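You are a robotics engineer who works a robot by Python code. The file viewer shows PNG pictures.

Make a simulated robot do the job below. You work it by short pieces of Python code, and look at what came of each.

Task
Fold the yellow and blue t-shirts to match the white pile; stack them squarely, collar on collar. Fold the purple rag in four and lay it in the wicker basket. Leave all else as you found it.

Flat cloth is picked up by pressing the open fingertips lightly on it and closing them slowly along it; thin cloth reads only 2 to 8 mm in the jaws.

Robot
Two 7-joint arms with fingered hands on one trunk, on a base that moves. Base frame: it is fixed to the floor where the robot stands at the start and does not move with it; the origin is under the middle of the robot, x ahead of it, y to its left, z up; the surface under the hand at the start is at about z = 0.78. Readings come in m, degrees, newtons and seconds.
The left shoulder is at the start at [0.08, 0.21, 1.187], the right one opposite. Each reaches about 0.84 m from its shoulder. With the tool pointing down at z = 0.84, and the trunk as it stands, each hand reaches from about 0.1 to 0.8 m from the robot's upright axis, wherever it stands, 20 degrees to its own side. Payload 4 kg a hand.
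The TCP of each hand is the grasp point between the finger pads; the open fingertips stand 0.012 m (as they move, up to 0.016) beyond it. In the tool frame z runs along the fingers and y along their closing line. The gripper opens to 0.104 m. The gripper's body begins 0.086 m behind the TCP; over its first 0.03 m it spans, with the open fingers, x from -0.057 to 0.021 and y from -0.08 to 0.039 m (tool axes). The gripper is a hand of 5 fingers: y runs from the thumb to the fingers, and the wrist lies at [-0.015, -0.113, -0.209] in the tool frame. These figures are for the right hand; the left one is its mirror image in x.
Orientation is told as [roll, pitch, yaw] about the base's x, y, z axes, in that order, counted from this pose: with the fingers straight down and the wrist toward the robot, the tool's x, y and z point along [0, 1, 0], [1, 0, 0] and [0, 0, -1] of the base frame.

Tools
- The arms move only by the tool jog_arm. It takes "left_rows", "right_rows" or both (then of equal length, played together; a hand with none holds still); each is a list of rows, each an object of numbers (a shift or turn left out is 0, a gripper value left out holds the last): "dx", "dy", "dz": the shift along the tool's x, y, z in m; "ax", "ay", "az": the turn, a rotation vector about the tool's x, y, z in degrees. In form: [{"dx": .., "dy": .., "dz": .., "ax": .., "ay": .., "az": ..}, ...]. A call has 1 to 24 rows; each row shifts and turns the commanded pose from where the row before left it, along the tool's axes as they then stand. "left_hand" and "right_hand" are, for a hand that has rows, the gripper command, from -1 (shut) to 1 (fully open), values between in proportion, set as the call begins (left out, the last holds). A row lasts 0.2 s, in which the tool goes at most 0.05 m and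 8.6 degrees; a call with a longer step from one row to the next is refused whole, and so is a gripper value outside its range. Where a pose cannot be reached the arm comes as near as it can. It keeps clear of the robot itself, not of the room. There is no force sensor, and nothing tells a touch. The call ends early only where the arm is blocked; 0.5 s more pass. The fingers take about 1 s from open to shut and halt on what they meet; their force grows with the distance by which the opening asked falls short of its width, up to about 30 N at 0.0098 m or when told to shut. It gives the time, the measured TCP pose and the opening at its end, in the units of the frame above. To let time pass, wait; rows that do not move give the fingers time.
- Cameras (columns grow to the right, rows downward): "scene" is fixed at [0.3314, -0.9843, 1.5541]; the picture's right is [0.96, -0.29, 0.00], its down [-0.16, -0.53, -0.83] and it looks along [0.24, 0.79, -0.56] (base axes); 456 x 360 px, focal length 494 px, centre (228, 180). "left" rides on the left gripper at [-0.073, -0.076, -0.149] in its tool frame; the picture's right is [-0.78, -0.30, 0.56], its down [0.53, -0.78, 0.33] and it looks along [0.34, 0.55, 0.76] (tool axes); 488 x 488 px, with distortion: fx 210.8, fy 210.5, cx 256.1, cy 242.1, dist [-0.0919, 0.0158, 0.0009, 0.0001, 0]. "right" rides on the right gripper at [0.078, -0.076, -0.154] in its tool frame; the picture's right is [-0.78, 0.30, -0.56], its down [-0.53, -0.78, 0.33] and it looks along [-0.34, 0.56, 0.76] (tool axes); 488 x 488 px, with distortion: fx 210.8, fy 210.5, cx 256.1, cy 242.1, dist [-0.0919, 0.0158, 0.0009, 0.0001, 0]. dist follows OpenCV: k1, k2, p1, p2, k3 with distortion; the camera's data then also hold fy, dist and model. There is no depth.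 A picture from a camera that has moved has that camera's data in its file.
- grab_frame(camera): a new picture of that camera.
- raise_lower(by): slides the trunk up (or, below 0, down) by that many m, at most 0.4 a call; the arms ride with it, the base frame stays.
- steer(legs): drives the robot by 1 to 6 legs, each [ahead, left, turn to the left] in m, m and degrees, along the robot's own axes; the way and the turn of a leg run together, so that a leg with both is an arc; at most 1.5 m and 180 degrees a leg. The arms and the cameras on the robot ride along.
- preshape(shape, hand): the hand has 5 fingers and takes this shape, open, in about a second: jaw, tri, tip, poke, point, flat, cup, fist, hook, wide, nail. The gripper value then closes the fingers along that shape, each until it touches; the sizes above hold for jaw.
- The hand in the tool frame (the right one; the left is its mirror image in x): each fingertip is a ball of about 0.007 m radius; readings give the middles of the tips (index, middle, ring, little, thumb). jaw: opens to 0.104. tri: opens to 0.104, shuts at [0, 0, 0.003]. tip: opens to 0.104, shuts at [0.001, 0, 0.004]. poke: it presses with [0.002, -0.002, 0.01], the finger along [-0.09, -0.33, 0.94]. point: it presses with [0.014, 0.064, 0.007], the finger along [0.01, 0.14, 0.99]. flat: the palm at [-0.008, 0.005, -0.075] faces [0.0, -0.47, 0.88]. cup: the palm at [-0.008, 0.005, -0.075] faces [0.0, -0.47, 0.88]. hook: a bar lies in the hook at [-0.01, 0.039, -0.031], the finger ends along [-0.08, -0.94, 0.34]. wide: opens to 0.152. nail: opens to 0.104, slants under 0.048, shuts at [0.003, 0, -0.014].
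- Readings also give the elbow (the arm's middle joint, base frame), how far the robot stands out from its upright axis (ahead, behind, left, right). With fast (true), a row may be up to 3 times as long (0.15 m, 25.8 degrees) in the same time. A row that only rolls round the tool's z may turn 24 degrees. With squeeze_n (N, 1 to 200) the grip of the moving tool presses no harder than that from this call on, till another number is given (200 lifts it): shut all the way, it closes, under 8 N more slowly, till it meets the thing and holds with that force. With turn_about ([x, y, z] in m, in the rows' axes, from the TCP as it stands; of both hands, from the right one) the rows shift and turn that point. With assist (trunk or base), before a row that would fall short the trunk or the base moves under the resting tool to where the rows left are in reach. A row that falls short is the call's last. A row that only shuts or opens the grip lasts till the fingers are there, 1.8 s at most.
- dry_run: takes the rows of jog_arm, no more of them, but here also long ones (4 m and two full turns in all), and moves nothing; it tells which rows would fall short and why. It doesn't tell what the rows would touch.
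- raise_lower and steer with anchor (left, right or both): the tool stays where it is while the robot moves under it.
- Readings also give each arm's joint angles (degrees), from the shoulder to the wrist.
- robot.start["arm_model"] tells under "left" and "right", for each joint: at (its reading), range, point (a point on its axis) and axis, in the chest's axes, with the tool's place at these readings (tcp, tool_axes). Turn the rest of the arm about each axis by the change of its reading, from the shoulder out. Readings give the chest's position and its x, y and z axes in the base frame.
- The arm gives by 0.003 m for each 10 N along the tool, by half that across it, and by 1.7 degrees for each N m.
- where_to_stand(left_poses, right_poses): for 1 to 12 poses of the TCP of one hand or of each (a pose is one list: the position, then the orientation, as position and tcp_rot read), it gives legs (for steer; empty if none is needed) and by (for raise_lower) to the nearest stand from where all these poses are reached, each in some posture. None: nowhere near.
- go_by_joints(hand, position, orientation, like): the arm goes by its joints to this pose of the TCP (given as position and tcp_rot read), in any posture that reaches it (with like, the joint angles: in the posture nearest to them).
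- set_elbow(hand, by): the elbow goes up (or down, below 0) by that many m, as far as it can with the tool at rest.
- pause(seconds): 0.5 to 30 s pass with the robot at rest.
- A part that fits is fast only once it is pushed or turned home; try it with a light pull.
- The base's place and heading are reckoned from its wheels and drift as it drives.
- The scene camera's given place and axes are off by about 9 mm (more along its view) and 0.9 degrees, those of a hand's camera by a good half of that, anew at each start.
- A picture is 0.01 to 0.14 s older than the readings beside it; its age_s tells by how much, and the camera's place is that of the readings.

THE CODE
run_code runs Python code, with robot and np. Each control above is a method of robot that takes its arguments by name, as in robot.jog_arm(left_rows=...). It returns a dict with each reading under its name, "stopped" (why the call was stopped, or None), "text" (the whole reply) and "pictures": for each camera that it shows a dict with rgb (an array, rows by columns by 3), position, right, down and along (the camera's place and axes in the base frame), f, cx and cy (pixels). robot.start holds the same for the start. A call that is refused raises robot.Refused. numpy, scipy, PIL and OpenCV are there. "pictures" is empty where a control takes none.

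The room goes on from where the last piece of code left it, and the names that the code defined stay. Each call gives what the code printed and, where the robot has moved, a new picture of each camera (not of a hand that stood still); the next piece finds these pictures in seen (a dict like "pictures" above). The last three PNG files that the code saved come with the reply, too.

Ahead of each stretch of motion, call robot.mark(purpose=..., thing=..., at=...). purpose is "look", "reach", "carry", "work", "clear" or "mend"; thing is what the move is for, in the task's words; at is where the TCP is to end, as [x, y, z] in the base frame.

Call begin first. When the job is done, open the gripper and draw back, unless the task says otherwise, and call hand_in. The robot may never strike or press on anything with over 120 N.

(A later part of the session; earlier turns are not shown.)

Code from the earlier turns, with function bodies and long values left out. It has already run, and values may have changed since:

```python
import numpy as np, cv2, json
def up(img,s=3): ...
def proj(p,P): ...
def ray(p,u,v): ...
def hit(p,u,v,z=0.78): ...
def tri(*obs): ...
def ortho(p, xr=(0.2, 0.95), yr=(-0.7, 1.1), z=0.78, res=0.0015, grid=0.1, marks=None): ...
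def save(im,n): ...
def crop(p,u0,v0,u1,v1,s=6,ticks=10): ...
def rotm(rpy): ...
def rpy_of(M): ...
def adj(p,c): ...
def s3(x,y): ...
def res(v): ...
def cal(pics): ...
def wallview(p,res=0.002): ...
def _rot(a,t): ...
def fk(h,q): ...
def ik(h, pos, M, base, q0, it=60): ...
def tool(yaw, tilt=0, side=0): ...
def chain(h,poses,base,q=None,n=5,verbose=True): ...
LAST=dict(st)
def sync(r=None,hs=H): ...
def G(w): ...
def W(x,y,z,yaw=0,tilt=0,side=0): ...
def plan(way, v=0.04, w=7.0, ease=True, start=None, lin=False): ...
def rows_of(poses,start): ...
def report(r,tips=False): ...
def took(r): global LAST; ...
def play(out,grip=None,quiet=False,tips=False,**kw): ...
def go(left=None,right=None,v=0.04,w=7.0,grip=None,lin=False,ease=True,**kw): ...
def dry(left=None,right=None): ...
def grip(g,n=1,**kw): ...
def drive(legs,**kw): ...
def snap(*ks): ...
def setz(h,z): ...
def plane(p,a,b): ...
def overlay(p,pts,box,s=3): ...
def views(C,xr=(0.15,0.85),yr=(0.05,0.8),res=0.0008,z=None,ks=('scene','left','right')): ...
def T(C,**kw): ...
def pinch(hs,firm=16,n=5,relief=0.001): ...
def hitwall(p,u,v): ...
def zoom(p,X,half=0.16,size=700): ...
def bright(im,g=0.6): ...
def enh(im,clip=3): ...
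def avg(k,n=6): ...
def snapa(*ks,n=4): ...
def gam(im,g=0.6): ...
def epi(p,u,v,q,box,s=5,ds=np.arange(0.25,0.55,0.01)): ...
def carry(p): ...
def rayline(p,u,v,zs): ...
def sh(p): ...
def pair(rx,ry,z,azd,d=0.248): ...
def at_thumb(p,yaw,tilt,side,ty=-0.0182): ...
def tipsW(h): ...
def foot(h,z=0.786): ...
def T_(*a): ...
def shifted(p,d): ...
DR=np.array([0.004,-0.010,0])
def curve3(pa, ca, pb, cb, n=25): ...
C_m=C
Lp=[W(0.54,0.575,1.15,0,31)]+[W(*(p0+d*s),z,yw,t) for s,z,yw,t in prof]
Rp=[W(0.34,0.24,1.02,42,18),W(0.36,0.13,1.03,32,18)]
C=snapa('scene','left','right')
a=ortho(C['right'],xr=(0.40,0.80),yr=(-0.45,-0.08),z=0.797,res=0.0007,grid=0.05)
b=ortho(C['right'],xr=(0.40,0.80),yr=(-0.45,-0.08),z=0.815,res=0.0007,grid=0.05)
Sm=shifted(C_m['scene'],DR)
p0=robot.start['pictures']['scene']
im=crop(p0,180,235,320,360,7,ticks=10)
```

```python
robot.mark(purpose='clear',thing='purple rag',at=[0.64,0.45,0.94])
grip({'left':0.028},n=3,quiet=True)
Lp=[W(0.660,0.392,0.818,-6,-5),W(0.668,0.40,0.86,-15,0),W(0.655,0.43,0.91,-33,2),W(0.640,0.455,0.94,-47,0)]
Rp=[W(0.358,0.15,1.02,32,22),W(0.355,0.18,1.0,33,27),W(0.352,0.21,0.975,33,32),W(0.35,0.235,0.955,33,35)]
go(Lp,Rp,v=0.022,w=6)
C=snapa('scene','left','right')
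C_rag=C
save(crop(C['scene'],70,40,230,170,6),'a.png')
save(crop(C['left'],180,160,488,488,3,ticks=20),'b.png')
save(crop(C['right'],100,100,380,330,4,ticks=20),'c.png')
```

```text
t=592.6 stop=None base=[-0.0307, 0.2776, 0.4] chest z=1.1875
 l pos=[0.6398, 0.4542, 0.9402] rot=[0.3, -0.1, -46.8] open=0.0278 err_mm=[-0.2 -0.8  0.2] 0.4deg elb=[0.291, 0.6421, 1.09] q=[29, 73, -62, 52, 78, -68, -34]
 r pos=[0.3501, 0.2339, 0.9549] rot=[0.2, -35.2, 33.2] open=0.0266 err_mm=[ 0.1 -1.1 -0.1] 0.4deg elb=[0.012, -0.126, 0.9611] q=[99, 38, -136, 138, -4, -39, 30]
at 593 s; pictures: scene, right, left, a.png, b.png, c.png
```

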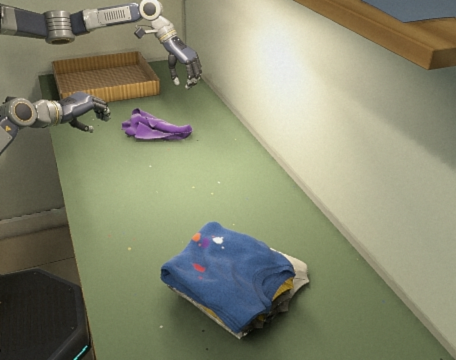

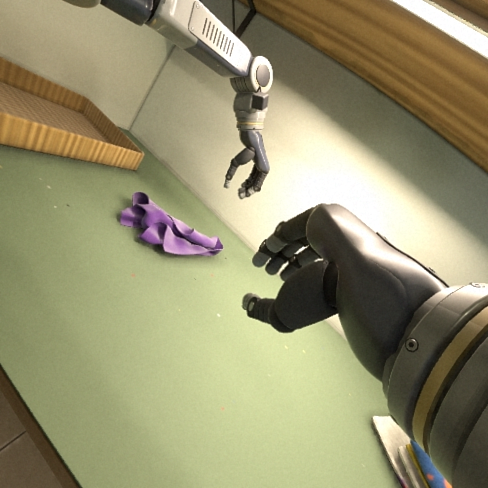

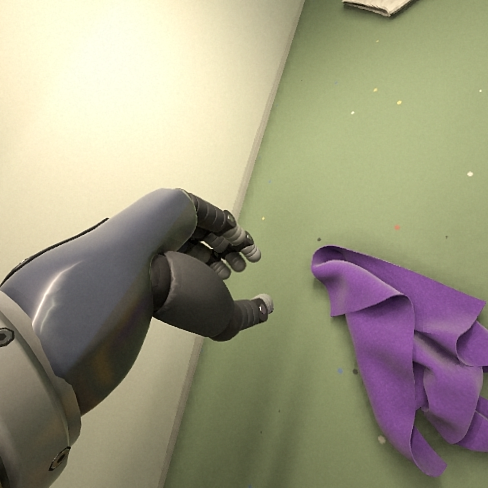

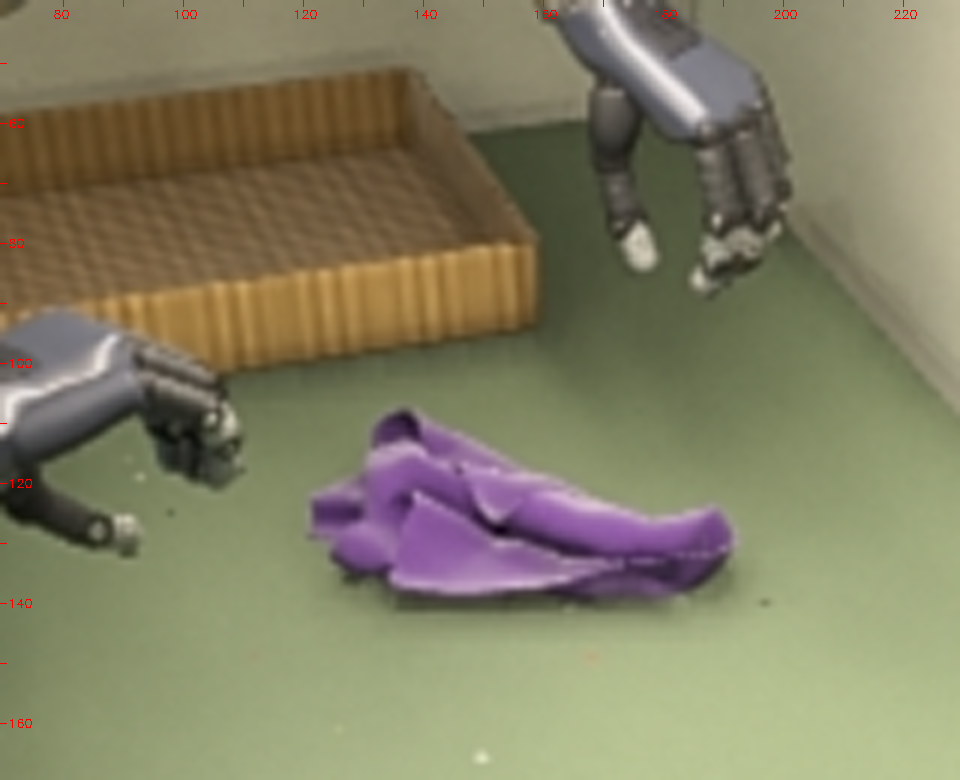

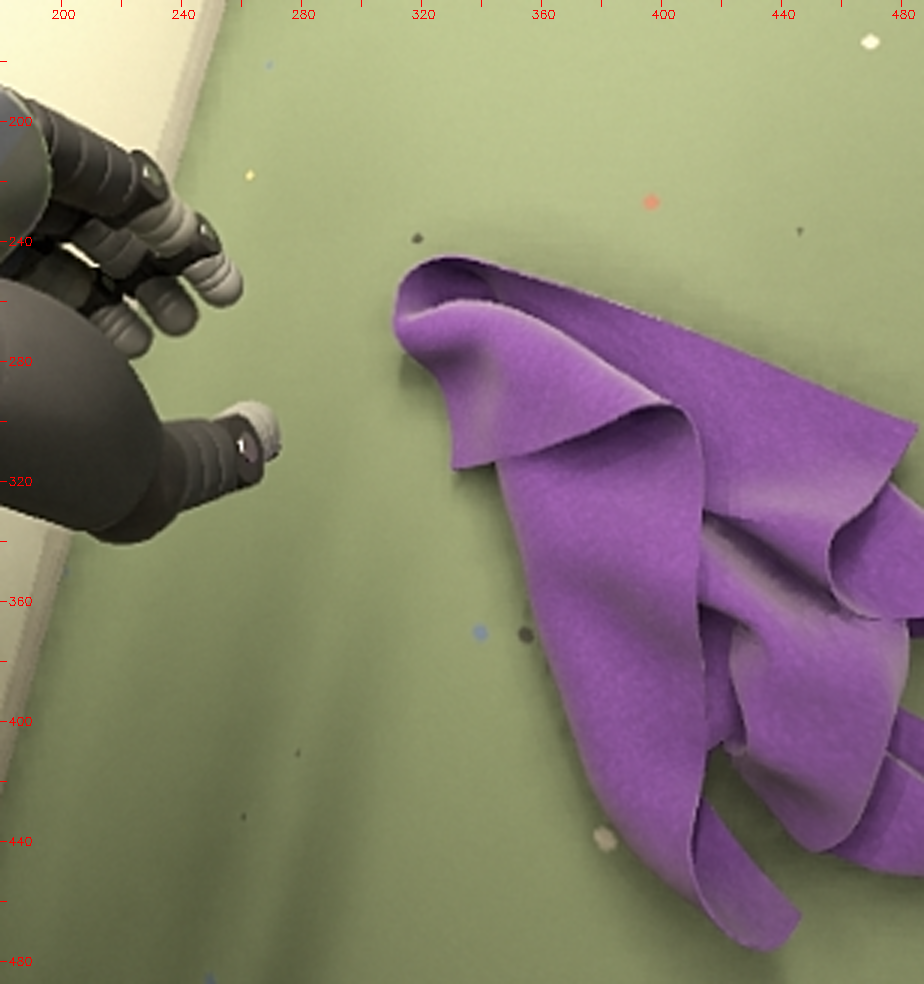

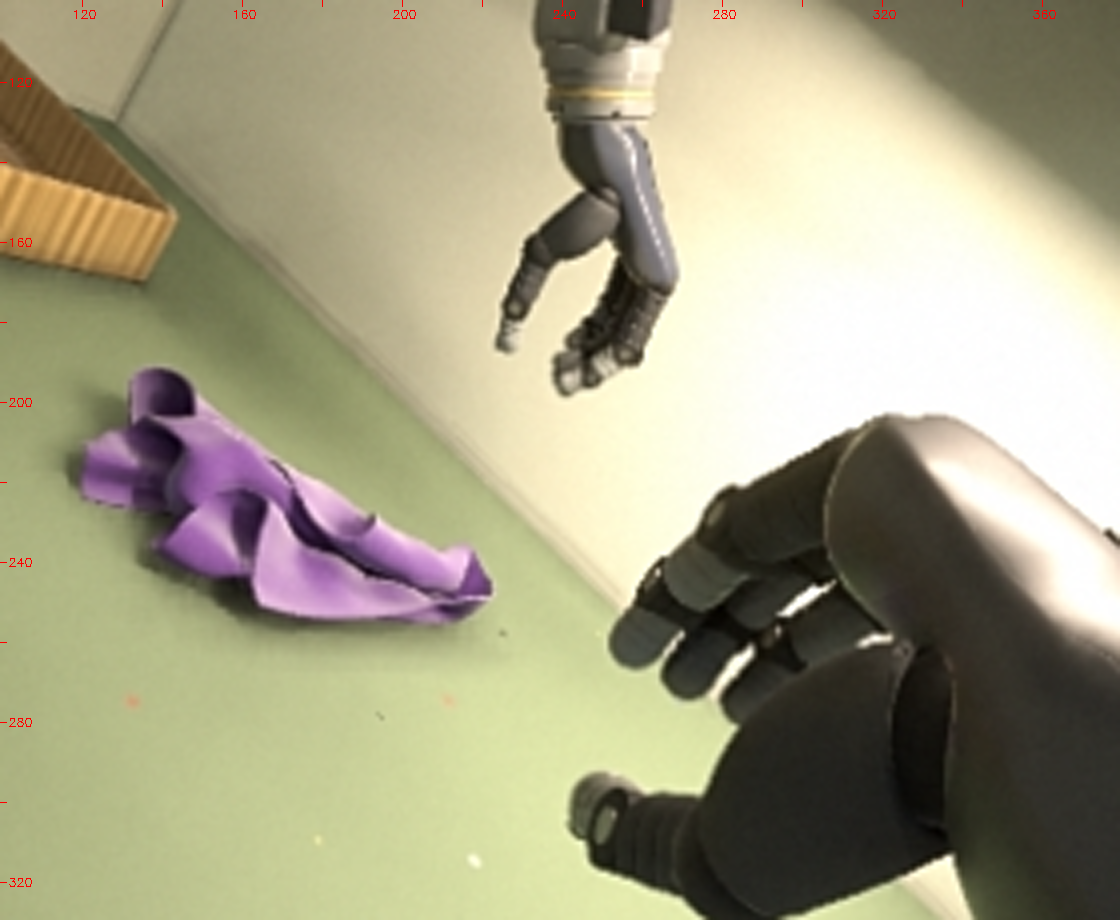

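```python
robot.mark(purpose='mend',thing='white pile',at=[0.70,-0.17,0.94])
drive([[0.062,-0.620,-0.4]])
C=snapa('scene','left','right')
C_q=C
save(crop(C['scene'],120,150,360,360,4),'a.png')
save(crop(C['left'],0,0,488,488,2,ticks=20),'b.png')
save(crop(C['right'],0,0,488,488,2,ticks=20),'c.png')
```

```text
t=596.2 stop=None base=[0.033, -0.343, 0.2] chest z=1.1875
 l pos=[0.7023, -0.1659, 0.9404] rot=[0.3, -0.1, -47.0] open=0.0278 err_mm=[0. 0. 0.] 0.0deg elb=[0.354, 0.021, 1.09] q=[29, 73, -62, 52, 78, -68, -34]
 r pos=[0.4122, -0.386, 0.9548] rot=[0.1, -35.1, 33.1] open=0.0266 err_mm=[0. 0. 0.] 0.0deg elb=[0.073, -0.747, 0.961] q=[99, 38, -136, 138, -4, -39, 30]
at 596 s; pictures: scene, right, left, a.png, b.png, c.png
```

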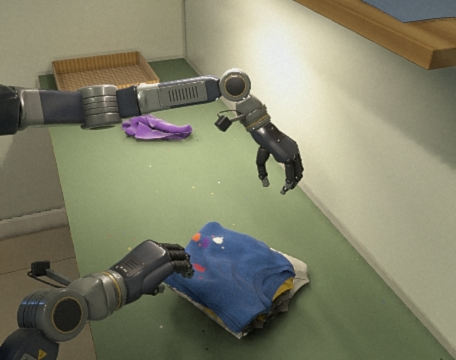

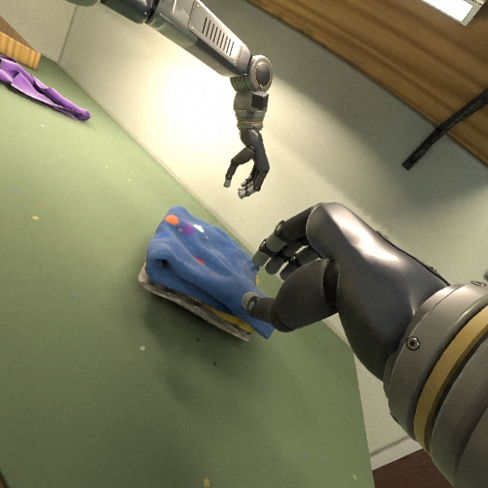

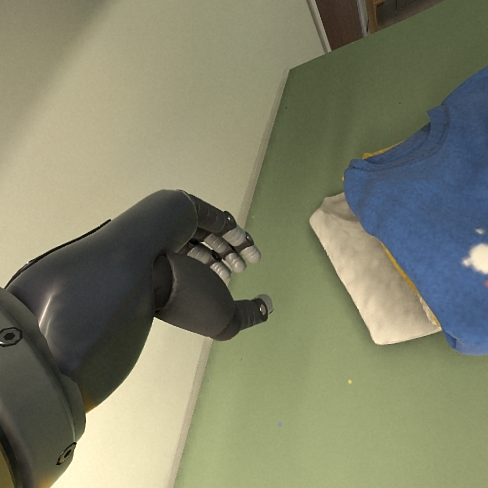

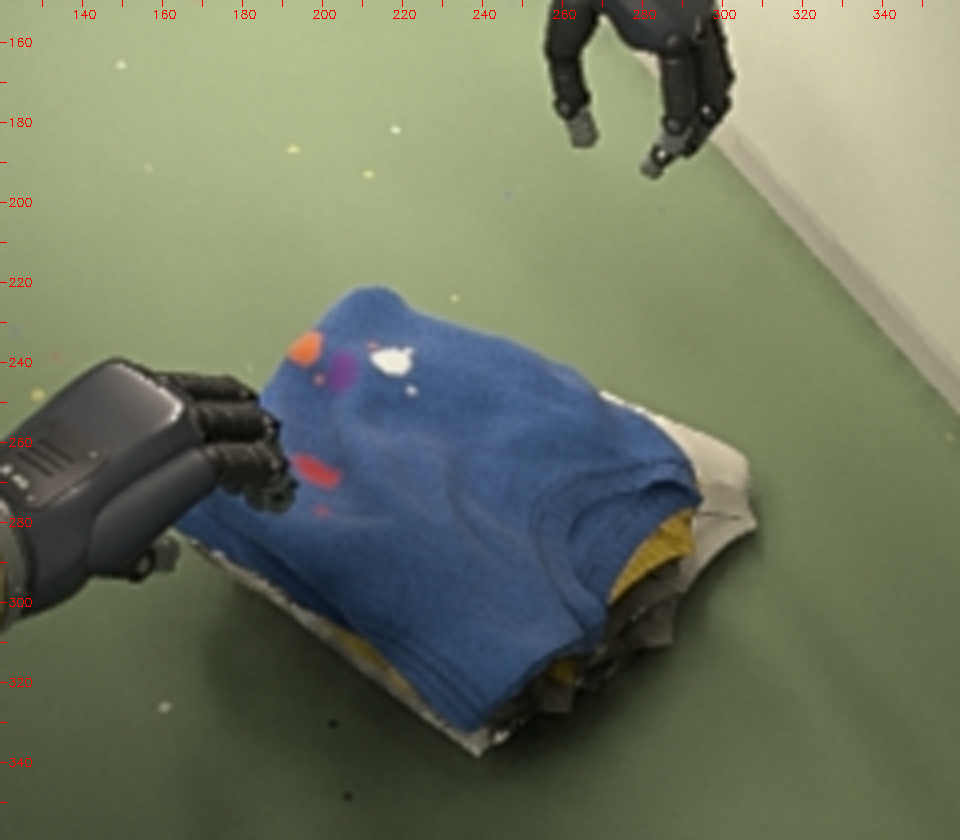

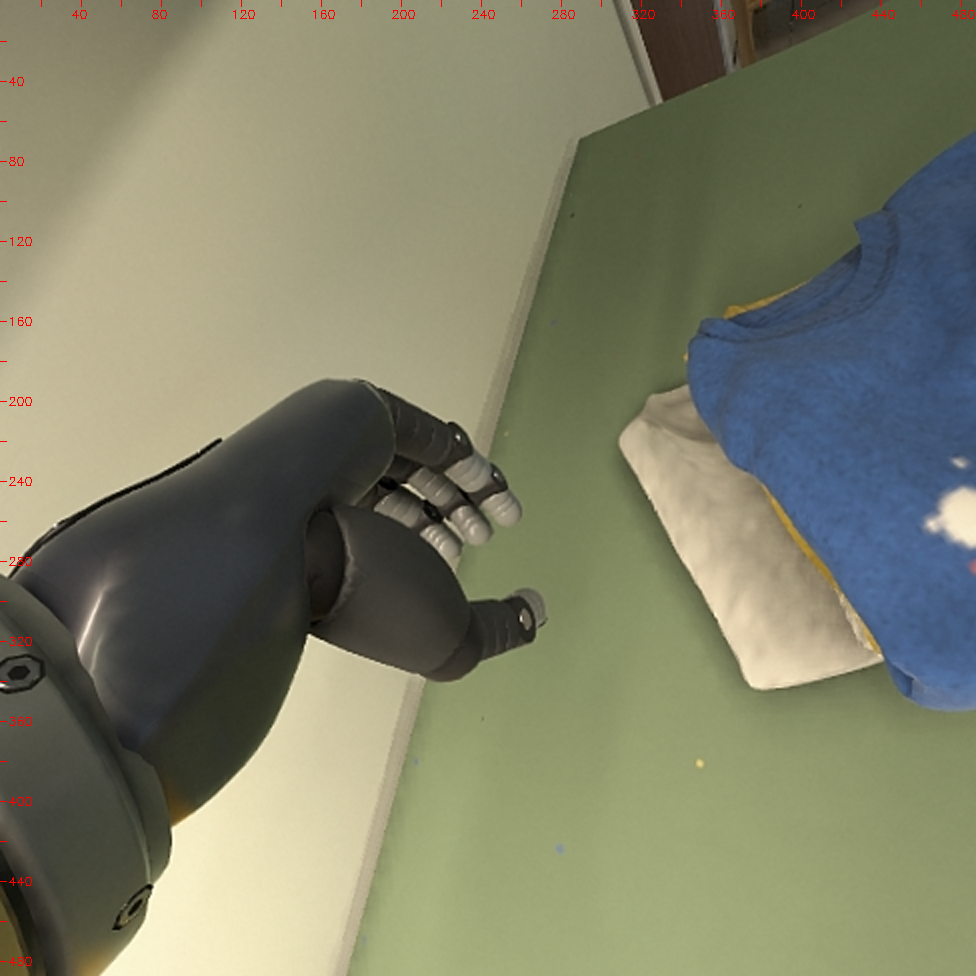

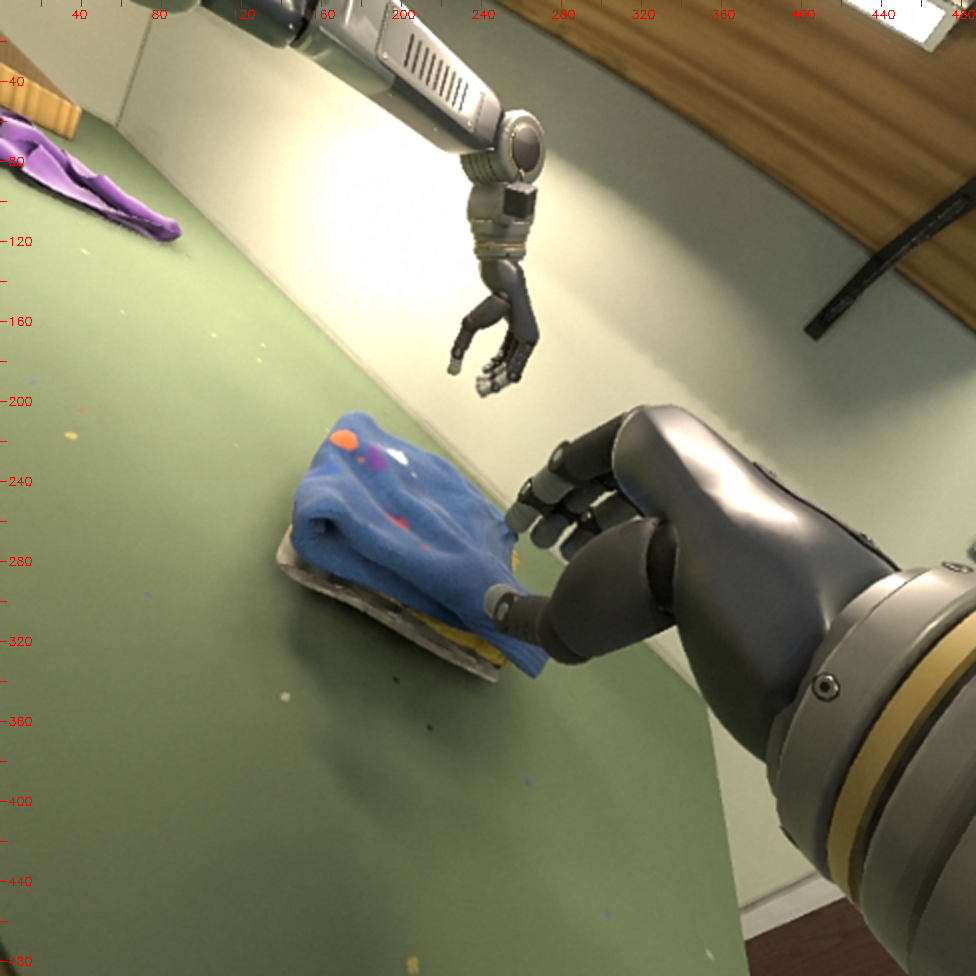

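```python
print('speck L',np.round(hit(C['left'],349,381,z=0.781),4),np.round(hit(C['scene'],233,224,z=0.781),4))
print('speck L2',np.round(hit(C['left'],279.5,424,z=0.781),4),np.round(hit(C['scene'],246.5,198.3,z=0.781),4))
print('speck R',np.round(hit(C['right'],142,347.5,z=0.781),4),np.round(hit(C['scene'],160.7,326.2,z=0.781),4))
print('speck R2',np.round(hit(C['right'],197.5,339,z=0.781),4),np.round(hit(C['scene'],202.7,330.4,z=0.781),4))
print('speck R3',np.round(hit(C['right'],214.5,363,z=0.781),4),np.round(hit(C['scene'],206.5,348.6,z=0.781),4))
for z in (0.795,0.802):
    print(z,'lower far edge',[np.round(hit(C['left'],*uv,z=z),4)[:2] for uv in [(309,221),(325,253),(345,290),(362,321),(374,343),(438,331)]])
for z in (0.803,0.812):
    print(z,'upper near edge',[np.round(hit(C['right'],*uv,z=z),4)[:2] for uv in [(138,281),(146,289),(180,304),(215,323),(247,340)]])
print('near shoulder',T(C,s=(239,338.5),r=(247.5,340)))
print('far shoulder',T(C,s=(305.5,263.5),l=(309.5,220)))
p0=robot.start['pictures']['scene']
print('orig upper',[np.round(hit(p0,*uv,z=0.815),4)[:2] for uv in [(189,268),(262,253),(300,317),(211,337)]],'tips',[np.round(hit(p0,*uv,z=0.815),4)[:2] for uv in [(236.5,346),(287,333.5)]])
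print('orig lower',[np.round(hit(p0,*uv,z=0.797),4)[:2] for uv in [(236.5,354.5),(288,344.5),(302,328)]],np.round(hit(p0,212,352,z=0.785),4))
print('now lower',[np.round(hit(C['scene'],*uv,z=0.797),4)[:2] for uv in [(287.5,311),(308.5,281),(306,265)]],'upper',[np.round(hit(C['scene'],*uv,z=0.815),4)[:2] for uv in [(262,328),(290,298)]])
a=ortho(C['left'],xr=(0.5,0.80),yr=(-0.42,-0.08),z=0.799,res=0.0005,grid=0.05); save(a,'a.png')
im=crop(C['right'],125,235,285,375,7); save(np.clip(255*(im/255.)**0.6,0,255).astype(np.uint8),'b.png')
```

```text
speck L [ 0.6337 -0.085   0.781 ] [ 0.6349 -0.0703  0.781 ]
speck L2 [0.7014 0.009  0.781 ] [0.7019 0.0241 0.781 ]
speck R [ 0.4036 -0.3441  0.781 ] [ 0.4055 -0.3347  0.781 ]
speck R2 [ 0.4809 -0.3784  0.781 ] [ 0.4818 -0.3669  0.781 ]
speck R3 [ 0.4763 -0.4213  0.781 ] [ 0.4782 -0.4096  0.781 ]
0.795 lower far edge [array([ 0.7398, -0.2811]), array([ 0.7014, -0.2342]), array([ 0.6625, -0.1901]), array([ 0.6343, -0.1591]), array([ 0.6164, -0.1395]), array([ 0.5604, -0.173 ])]
0.802 lower far edge [array([ 0.7363, -0.2783]), array([ 0.6988, -0.2325]), array([ 0.6608, -0.1895]), array([ 0.6333, -0.1593]), array([ 0.6158, -0.1402]), array([ 0.5612, -0.1728])]
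0.803 upper near edge [array([ 0.4412, -0.2636]), array([ 0.4439, -0.2801]), array([ 0.4766, -0.3231]), array([ 0.5082, -0.3782]), array([ 0.5398, -0.4342])]
0.812 upper near edge [array([ 0.4334, -0.269 ]), array([ 0.436 , -0.2848]), array([ 0.4675, -0.3262]), array([ 0.4978, -0.3792]), array([ 0.5282, -0.433 ])]
near shoulder (array([ 0.5328, -0.4317,  0.8127]), [0.0034, 0.0034])
far shoulder (array([ 0.7339, -0.2773,  0.8097]), [0.0017, 0.0017])
orig upper [array([ 0.4761, -0.2273]), array([ 0.6402, -0.2285]), array([ 0.6473, -0.4175]), array([ 0.4735, -0.4128])] tips [array([ 0.5119, -0.445 ]), array([ 0.6089, -0.4459])]
orig lower [array([ 0.5107, -0.4493]), array([ 0.6078, -0.4563]), array([ 0.6478, -0.4292])] [ 0.4722 -0.4225  0.785 ]
now lower [array([ 0.6522, -0.3796]), array([ 0.7267, -0.3155]), array([ 0.7417, -0.2693])] upper [array([ 0.5831, -0.4189]), array([ 0.6623, -0.3643])]
at 596 s; pictures: a.png, b.png
```

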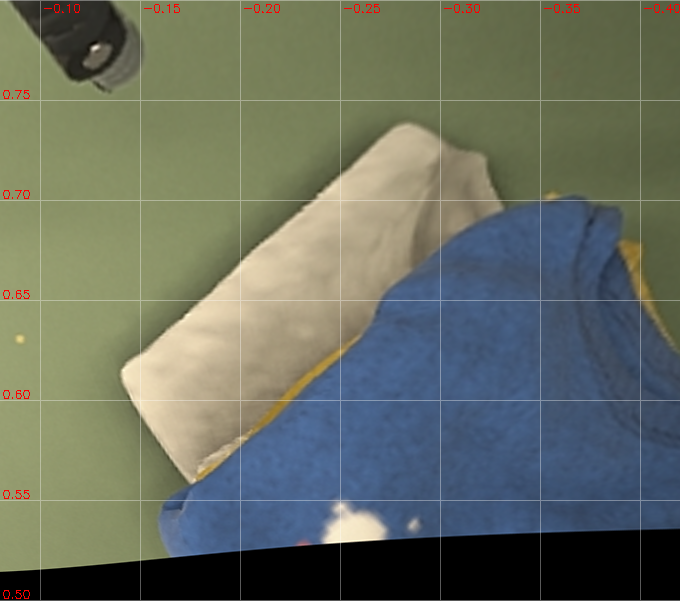

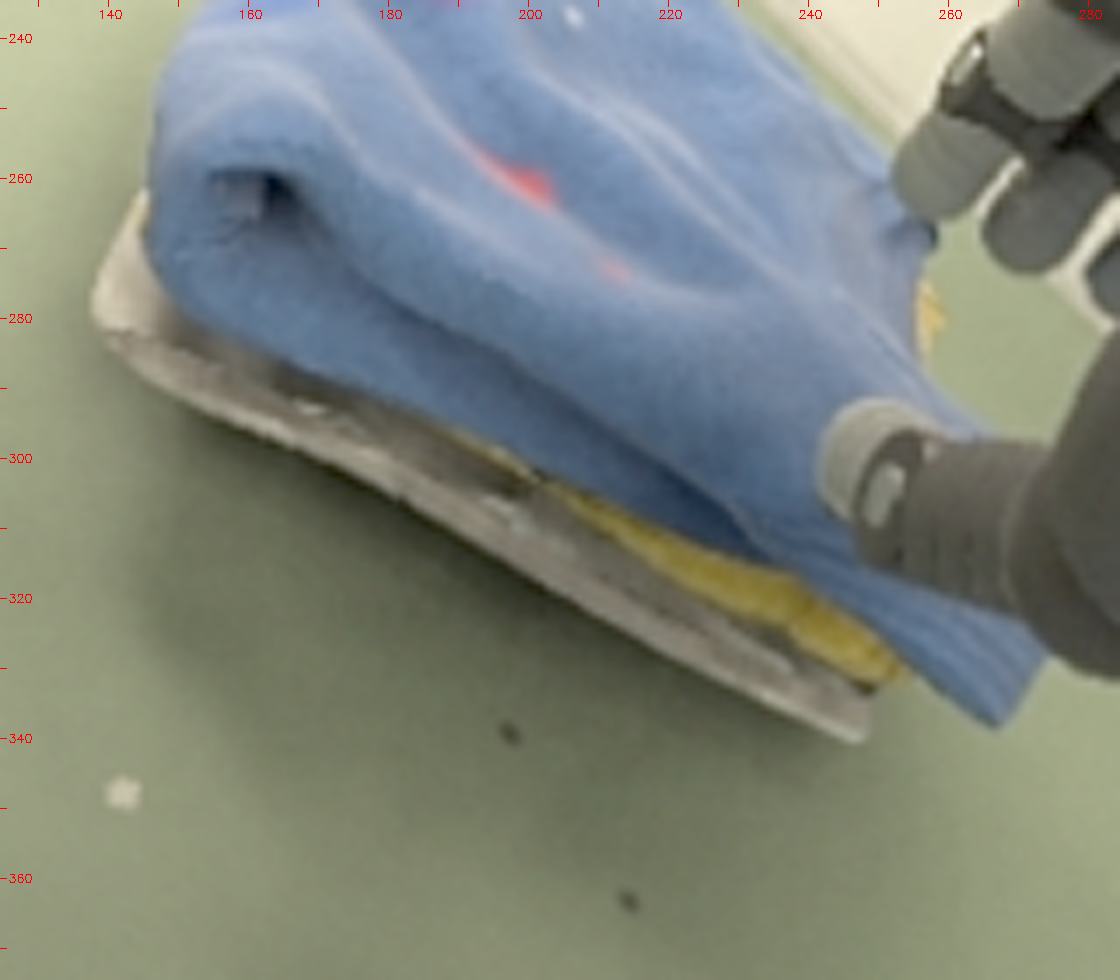

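```python
def R2(a): a=np.radians(a); return np.array([[np.cos(a),-np.sin(a)],[np.sin(a),np.cos(a)]])
cL=np.array([0.486,-0.2415]); mL=np.array([0.677,-0.2095])
def Lpush(s,gap=0,z=0.795,side=0):
    a=-42*s; m=cL+R2(a)@(mL-cL); th=41.2+a; u=R2(th)@[1,0]
    p=m+u*(0.007+0.003+gap); return (p[0],p[1],z,th-90+3,0,side)
def Rblock(s,gap=0,z=0.805):
    m=np.array([0.486,-0.351])*(1-s)+np.array([0.474,-0.336])*s; th=30.5*(1-s); u=R2(th)@[1,0]; v=R2(th)@[0,1]
    p=m-u*(0.017+gap)+v*0.011; return (p[0],p[1],z,th,42,0)
for tz in (1.187,1.13):
    print(tz)
    chain('left',[Lpush(0,0.012,0.85)]+[Lpush(s) for s in (0,0.5,1)],(0.033,-0.343,0.2,tz),LAST['left_joint angles'])
    chain('right',[Rblock(0,0.03,0.87)]+[Rblock(s) for s in (0,0.5,1)],(0.033,-0.343,0.2,tz),LAST['right_joint angles'])
print(robot.start['arm_model']['left']['range'])
```

```text
1.187
l [  0.69  -0.2    0.85 -45.8    0.     0.  ] err 0.000 [ 27.  64. -66.  50.  74. -58. -34.] elb [0.34 0.   1.05] wr [ 0.63 -0.1   1.06]
l [  0.68  -0.2    0.8  -45.8    0.     0.  ] err 0.000 [ 25.  58. -67.  47.  73. -52. -37.] elb [ 0.33 -0.01  1.02] wr [ 0.62 -0.11  1.  ]
l [  0.69  -0.28   0.8  -66.8    0.     0.  ] err 0.000 [ 10.  63. -61.  29.  86. -59. -63.] elb [ 0.37 -0.07  1.05] wr [ 0.65 -0.17  1.  ]
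l [  0.66  -0.35   0.8  -87.8    0.     0.  ] err 0.000 [ -5.  69. -58.  12.  93. -68. -85.] elb [ 0.39 -0.14  1.07] wr [ 0.67 -0.23  1.  ]
r [ 0.44 -0.37  0.87 30.5  42.    0.  ] err 0.015 [ 106.   32. -146.  117.  -27.  -16.   46.] elb [ 0.06 -0.72  0.94] wr [ 0.27 -0.5   0.96]
r [ 0.47 -0.35  0.8  30.5  42.    0.  ] err 0.013 [ 106.   24. -146.  100.  -61.   -8.   77.] elb [ 0.07 -0.68  0.92] wr [ 0.29 -0.49  0.89]
r [ 0.46 -0.34  0.8  15.25 42.    0.  ] err 0.055 [ 106.   17. -146.  100.  -47.  -22.   62.] elb [ 0.08 -0.65  0.9 ] wr [ 0.3  -0.45  0.91]
r [ 0.46 -0.32  0.8   0.   42.    0.  ] err 0.000 [  78.    9. -146.   92.  -75.  -67.   91.] elb [ 0.12 -0.62  0.89] wr [ 0.23 -0.34  0.88]
1.13
l [  0.69  -0.2    0.85 -45.8    0.     0.  ] err 0.000 [ 28.  69. -65.  54.  75. -64. -29.] elb [0.35 0.01 1.01] wr [ 0.63 -0.1   1.06]
l [  0.68  -0.2    0.8  -45.8    0.     0.  ] err 0.000 [ 28.  63. -67.  54.  73. -58. -31.] elb [0.34 0.01 0.99] wr [ 0.62 -0.11  1.  ]
l [  0.69  -0.28   0.8  -66.8    0.     0.  ] err 0.000 [ 13.  67. -63.  38.  85. -64. -55.] elb [ 0.38 -0.05  1.01] wr [ 0.65 -0.17  1.  ]
l [  0.66  -0.35   0.8  -87.8    0.     0.  ] err 0.000 [  1.  71. -60.  25.  91. -72. -75.] elb [ 0.4  -0.11  1.02] wr [ 0.67 -0.23  1.  ]
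r [ 0.44 -0.37  0.87 30.5  42.    0.  ] err 0.000 [ 105.   31. -146.  126.  -24.  -27.   41.] elb [ 0.06 -0.71  0.88] wr [ 0.25 -0.49  0.95]
r [ 0.47 -0.35  0.8  30.5  42.    0.  ] err 0.000 [ 104.   26. -146.  111.  -39.  -18.   55.] elb [ 0.07 -0.69  0.87] wr [ 0.28 -0.48  0.88]
r [ 0.46 -0.34  0.8  15.25 42.    0.  ] err 0.000 [  85.   22. -146.  110.  -62.  -49.   79.] elb [ 0.12 -0.68  0.86] wr [ 0.25 -0.41  0.88]
r [ 0.46 -0.32  0.8   0.   42.    0.  ] err 0.000 [  80.    8. -146.  102.  -71.  -68.   79.] elb [ 0.12 -0.61  0.84] wr [ 0.23 -0.34  0.88]
[[-107.0, 107.0], [-66.0, 124.0], [-147.0, 147.0], [2.0, 147.0], [-164.0, 164.0], [-115.0, 115.0], [-172.0, 172.0]]
at 596 s; pictures: none, as the robot has not moved
```

```python
chain('right',[(0.412,-0.386,0.955,33,35,0),Rblock(0,0.03,0.87)]+[Rblock(s) for s in (0,0.5,1)],(0.033,-0.343,0.2,1.187),[40,40,-70,125,30,-70,40])
Rp=[W(*Rblock(0,0.035,0.89)),W(*Rblock(0,0.016,0.83)),W(*Rblock(0,0.008))]+[W(*Rblock(s)) for s in (0,0.25,0.5,0.75,1)]
Lp=[W(*Lpush(0,0.018,0.88)),W(*Lpush(0,0.014,0.82)),W(*Lpush(0,0.010))]+[W(*Lpush(s)) for s in (0,0.25,0.5,0.75,1)]
dry(Lp,Rp)
```

```text
r [ 0.41 -0.39  0.96 33.   35.    0.  ] err 0.000 [  99.   37. -136.  137.   -2.  -39.   29.] elb [ 0.07 -0.74  0.96] wr [ 0.24 -0.51  1.06]
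r [ 0.44 -0.37  0.87 30.5  42.    0.  ] err 0.015 [ 106.   32. -146.  117.  -27.  -16.   47.] elb [ 0.06 -0.72  0.94] wr [ 0.27 -0.5   0.96]
r [ 0.47 -0.35  0.8  30.5  42.    0.  ] err 0.013 [ 106.   24. -146.  100.  -61.   -8.   77.] elb [ 0.07 -0.68  0.92] wr [ 0.29 -0.49  0.89]
r [ 0.46 -0.34  0.8  15.25 42.    0.  ] err 0.055 [ 106.   17. -146.  100.  -47.  -22.   62.] elb [ 0.08 -0.65  0.9 ] wr [ 0.3  -0.45  0.91]
r [ 0.46 -0.32  0.8   0.   42.    0.  ] err 0.000 [  78.    9. -146.   92.  -75.  -67.   91.] elb [ 0.12 -0.62  0.89] wr [ 0.23 -0.34  0.88]
every row is in reach
left fingertips at the last pose, as now bent (base frame): [[0.655, -0.369, 0.791], [0.672, -0.368, 0.791], [0.688, -0.367, 0.794], [0.704, -0.37, 0.807], [0.659, -0.326, 0.792]]
right fingertips at the last pose, as now bent (base frame): [[0.475, -0.32, 0.816], [0.475, -0.337, 0.816], [0.472, -0.353, 0.819], [0.466, -0.369, 0.83], [0.443, -0.326, 0.789]]
at 596 s; pictures: scene
```

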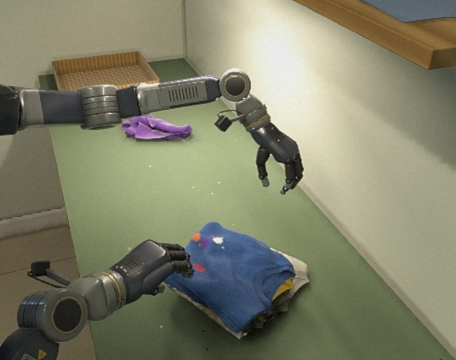

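```python
robot.mark(purpose='mend',thing='white pile',at=list(Lpush(0,0.008)[:3]))
Rp=[W(*Rblock(0,0.035,0.89)),W(*Rblock(0,0.018,0.83)),W(*Rblock(0,0.010))]
Lp=[W(*Lpush(0,0.018,0.88)),W(*Lpush(0,0.013,0.82)),W(*Lpush(0,0.008))]
go(Lp,Rp,v=0.02,w=5,grip={'left':0.104,'right':0.006},squeeze_n=30,tips=True)
C=snapa('scene','left','right')
save(crop(C['scene'],130,150,360,360,4),'a.png')
save(crop(C['left'],150,100,488,488,2,ticks=20),'b.png')
save(crop(C['right'],100,140,400,400,3,ticks=20),'c.png')
print(np.round(tipsW('left'),4)); print(np.round(tipsW('right'),4))
```

```text
t=599.2 stop=None base=[0.0329, -0.3432, 0.2] chest z=1.1877
 l pos=[0.6915, -0.1998, 0.796] rot=[0.2, 0.0, -46.0] open=0.0988 err_mm=[ 1.  -2.2  1. ] 0.3deg elb=[0.337, -0.01, 1.027] q=[25, 59, -66, 46, 74, -52, -38]
   tips=[[-0.0055, 0.059, 0.0033], [0.0114, 0.0591, 0.0042], [0.027, 0.0588, 0.0003], [0.0434, 0.0573, -0.019], [-0.0004, -0.0596, 0.0027]] z=[0.7927 0.7918 0.7958 0.8152 0.7933]
 r pos=[0.4567, -0.3561, 0.8056] rot=[0.2, -42.0, 30.4] open=0.0056 err_mm=[-0.5 -0.9  0.6] 0.2deg elb=[0.113, -0.733, 0.947] q=[88, 34, -145, 102, -77, -26, 103]
   tips=[[0.0058, 0.0098, 0.0041], [-0.0105, 0.0102, 0.0036], [-0.0271, 0.0113, -0.0005], [-0.0437, 0.0126, -0.0122], [0.0005, -0.0115, 0.0025]] z=[0.8091 0.8097 0.8135 0.823  0.796 ]
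[[ 0.7285 -0.2461  0.7927]
 [ 0.7408 -0.2344  0.7918]
 [ 0.7518 -0.2233  0.7958]
 [ 0.7625 -0.2109  0.8152]
 [ 0.6498 -0.1572  0.7933]]
[[ 0.4624 -0.346   0.8091]
 [ 0.4706 -0.3601  0.8097]
 [ 0.4774 -0.3754  0.8135]
 [ 0.48   -0.3932  0.823 ]
 [ 0.4505 -0.3591  0.796 ]]
at 599 s; pictures: scene, right, left, a.png, b.png, c.png
```

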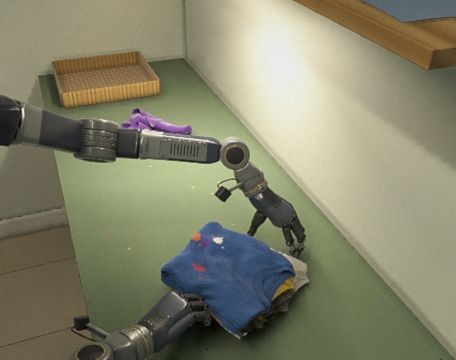

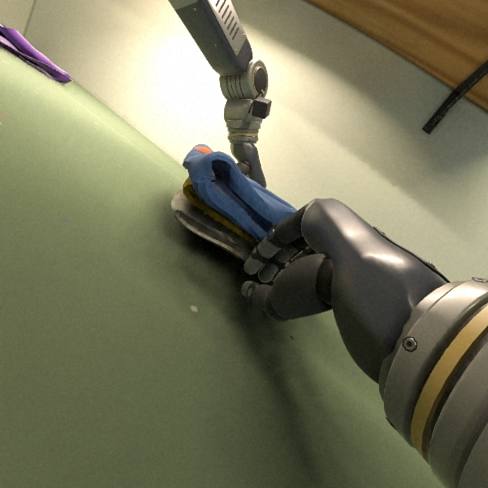

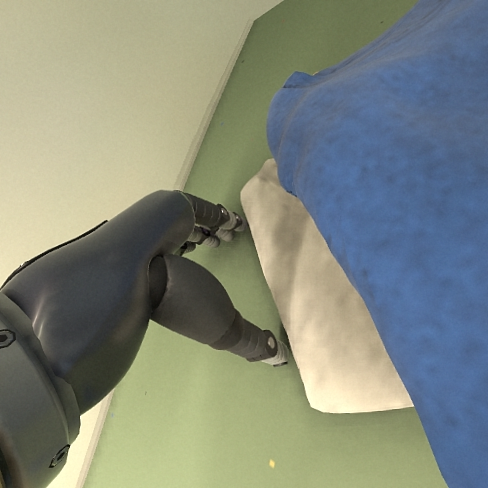

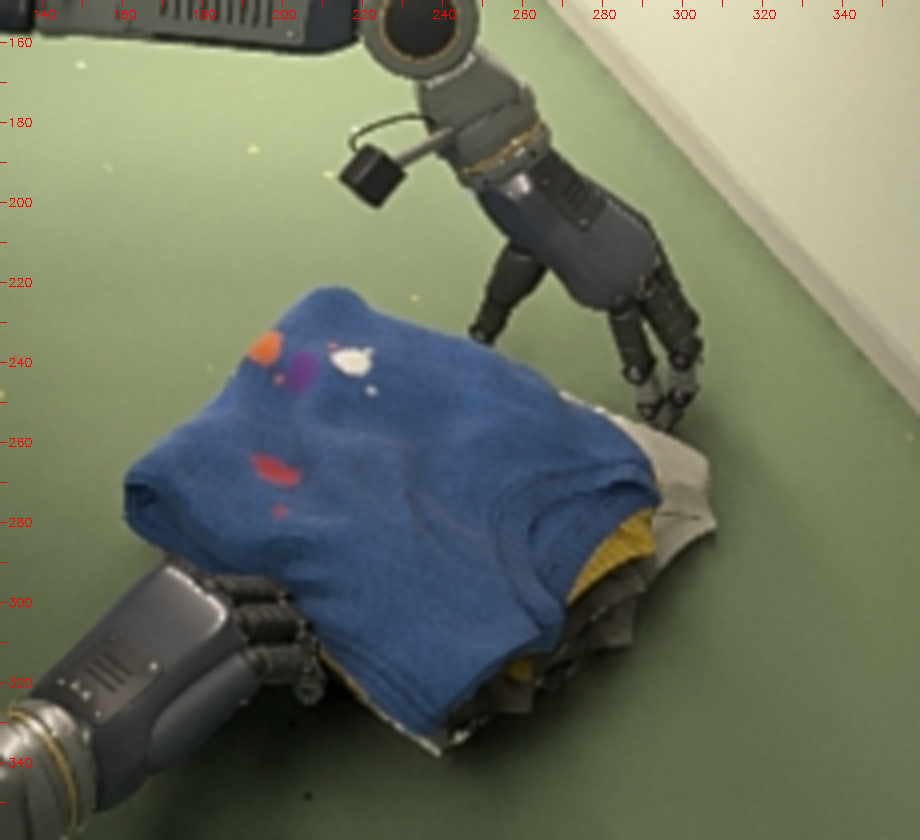

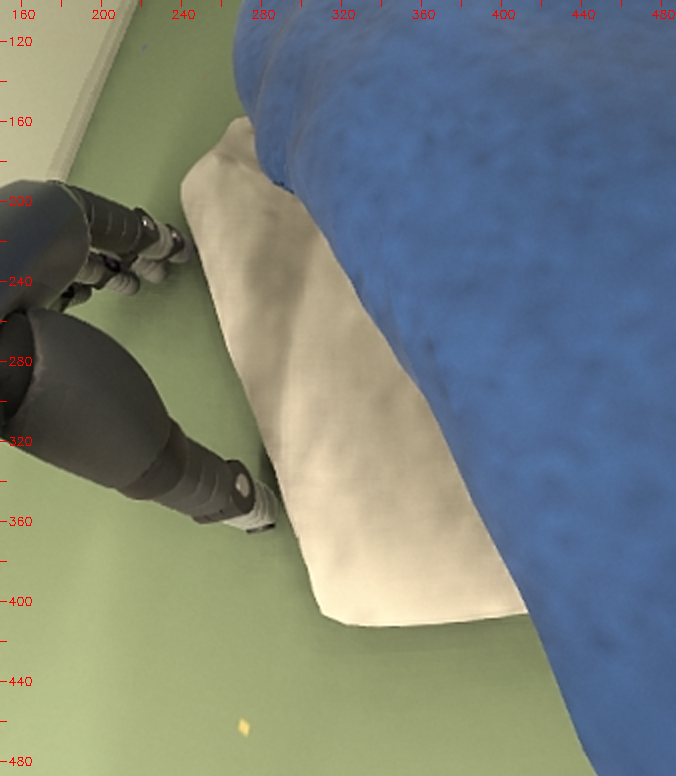

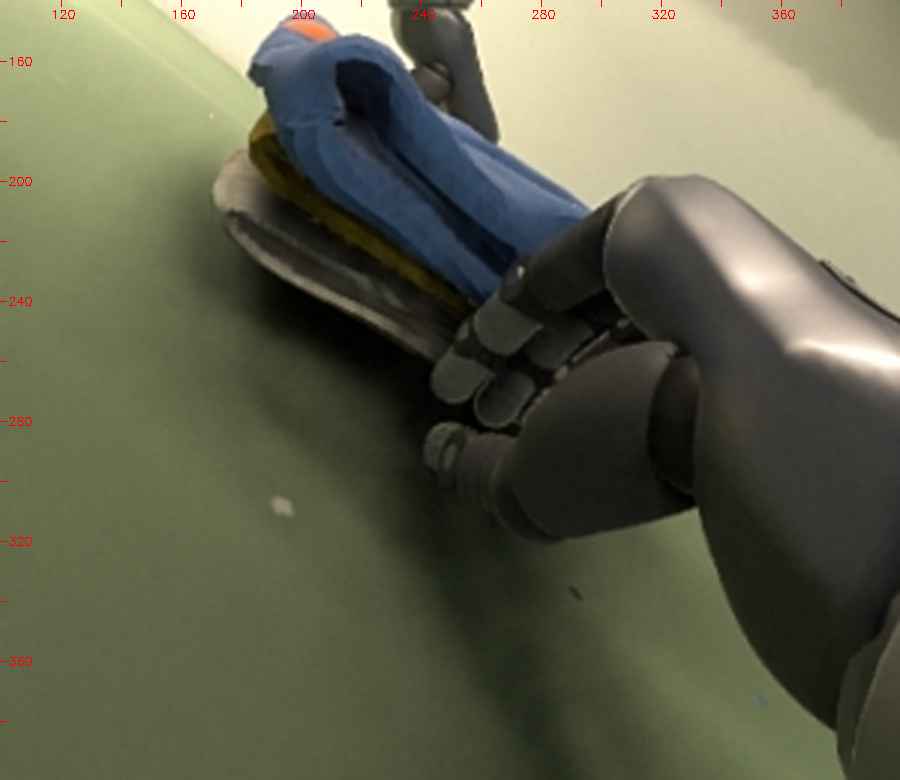

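```python
def Rblock(s,gap=0,z=0.806,t=48):
    m=np.array([0.486,-0.351])*(1-s)+np.array([0.474,-0.336])*s; th=30.5*(1-s); u=R2(th)@[1,0]; v=R2(th)@[0,1]
    p=m-u*(0.017+gap)+v*0.011; return (p[0],p[1],z,th,t,0)
ss=(0,0.12,0.24,0.36)
Lp=[W(*Lpush(s,z=0.7945)) for s in ss]; Rp=[W(*Rblock(s,g)) for s,g in zip(ss,(0.004,0.001,0,0))]
dry(Lp+[W(*Lpush(1))],Rp+[W(*Rblock(1))])
robot.mark(purpose='mend',thing='white pile',at=list(Lpush(1)[:3]))
go(Lp,Rp,v=0.008,w=2.5,tips=True)
C=snapa('scene','left','right')
save(crop(C['scene'],130,150,360,360,4),'a.png')
save(crop(C['left'],150,100,488,488,2,ticks=20),'b.png')
save(crop(C['right'],100,140,400,400,3,ticks=20),'c.png')
```

```text
every row is in reach
left fingertips at the last pose, as now bent (base frame): [[0.656, -0.407, 0.792], [0.673, -0.406, 0.791], [0.689, -0.405, 0.795], [0.705, -0.403, 0.814], [0.658, -0.288, 0.793]]
right fingertips at the last pose, as now bent (base frame): [[0.467, -0.32, 0.811], [0.467, -0.337, 0.811], [0.464, -0.353, 0.815], [0.456, -0.369, 0.823], [0.452, -0.326, 0.796]]
t=601.9 stop=None base=[0.0329, -0.3432, 0.2] chest z=1.1882
 l pos=[0.6888, -0.2584, 0.795] rot=[-0.1, 0.1, -61.0] open=0.0943 err_mm=[ 1.1 -2.4  0.5] 0.2deg elb=[0.363, -0.052, 1.039] q=[14, 62, -62, 35, 82, -57, -56]
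   tips=[[-0.0058, 0.0577, 0.0022], [0.0114, 0.0591, 0.0042], [0.027, 0.0588, 0.0003], [0.0434, 0.0573, -0.019], [0.0001, -0.0593, 0.0008]] z=[0.7927 0.7907 0.7946 0.8138 0.7943]
 r pos=[0.4628, -0.3421, 0.8059] rot=[0.1, -48.0, 19.6] open=0.0059 err_mm=[ 0.8 -1.2 -0.1] 0.2deg elb=[0.15, -0.709, 0.933] q=[74, 29, -145, 96, -82, -50, 109]
   tips=[[0.0058, 0.0098, 0.0041], [-0.0105, 0.0102, 0.0036], [-0.0271, 0.0113, -0.0005], [-0.0437, 0.0126, -0.0122], [0.0005, -0.0115, 0.0025]] z=[0.8104 0.8111 0.8146 0.8234 0.7957]
at 610 s; pictures: scene, right, left, a.png, b.png, c.png
```

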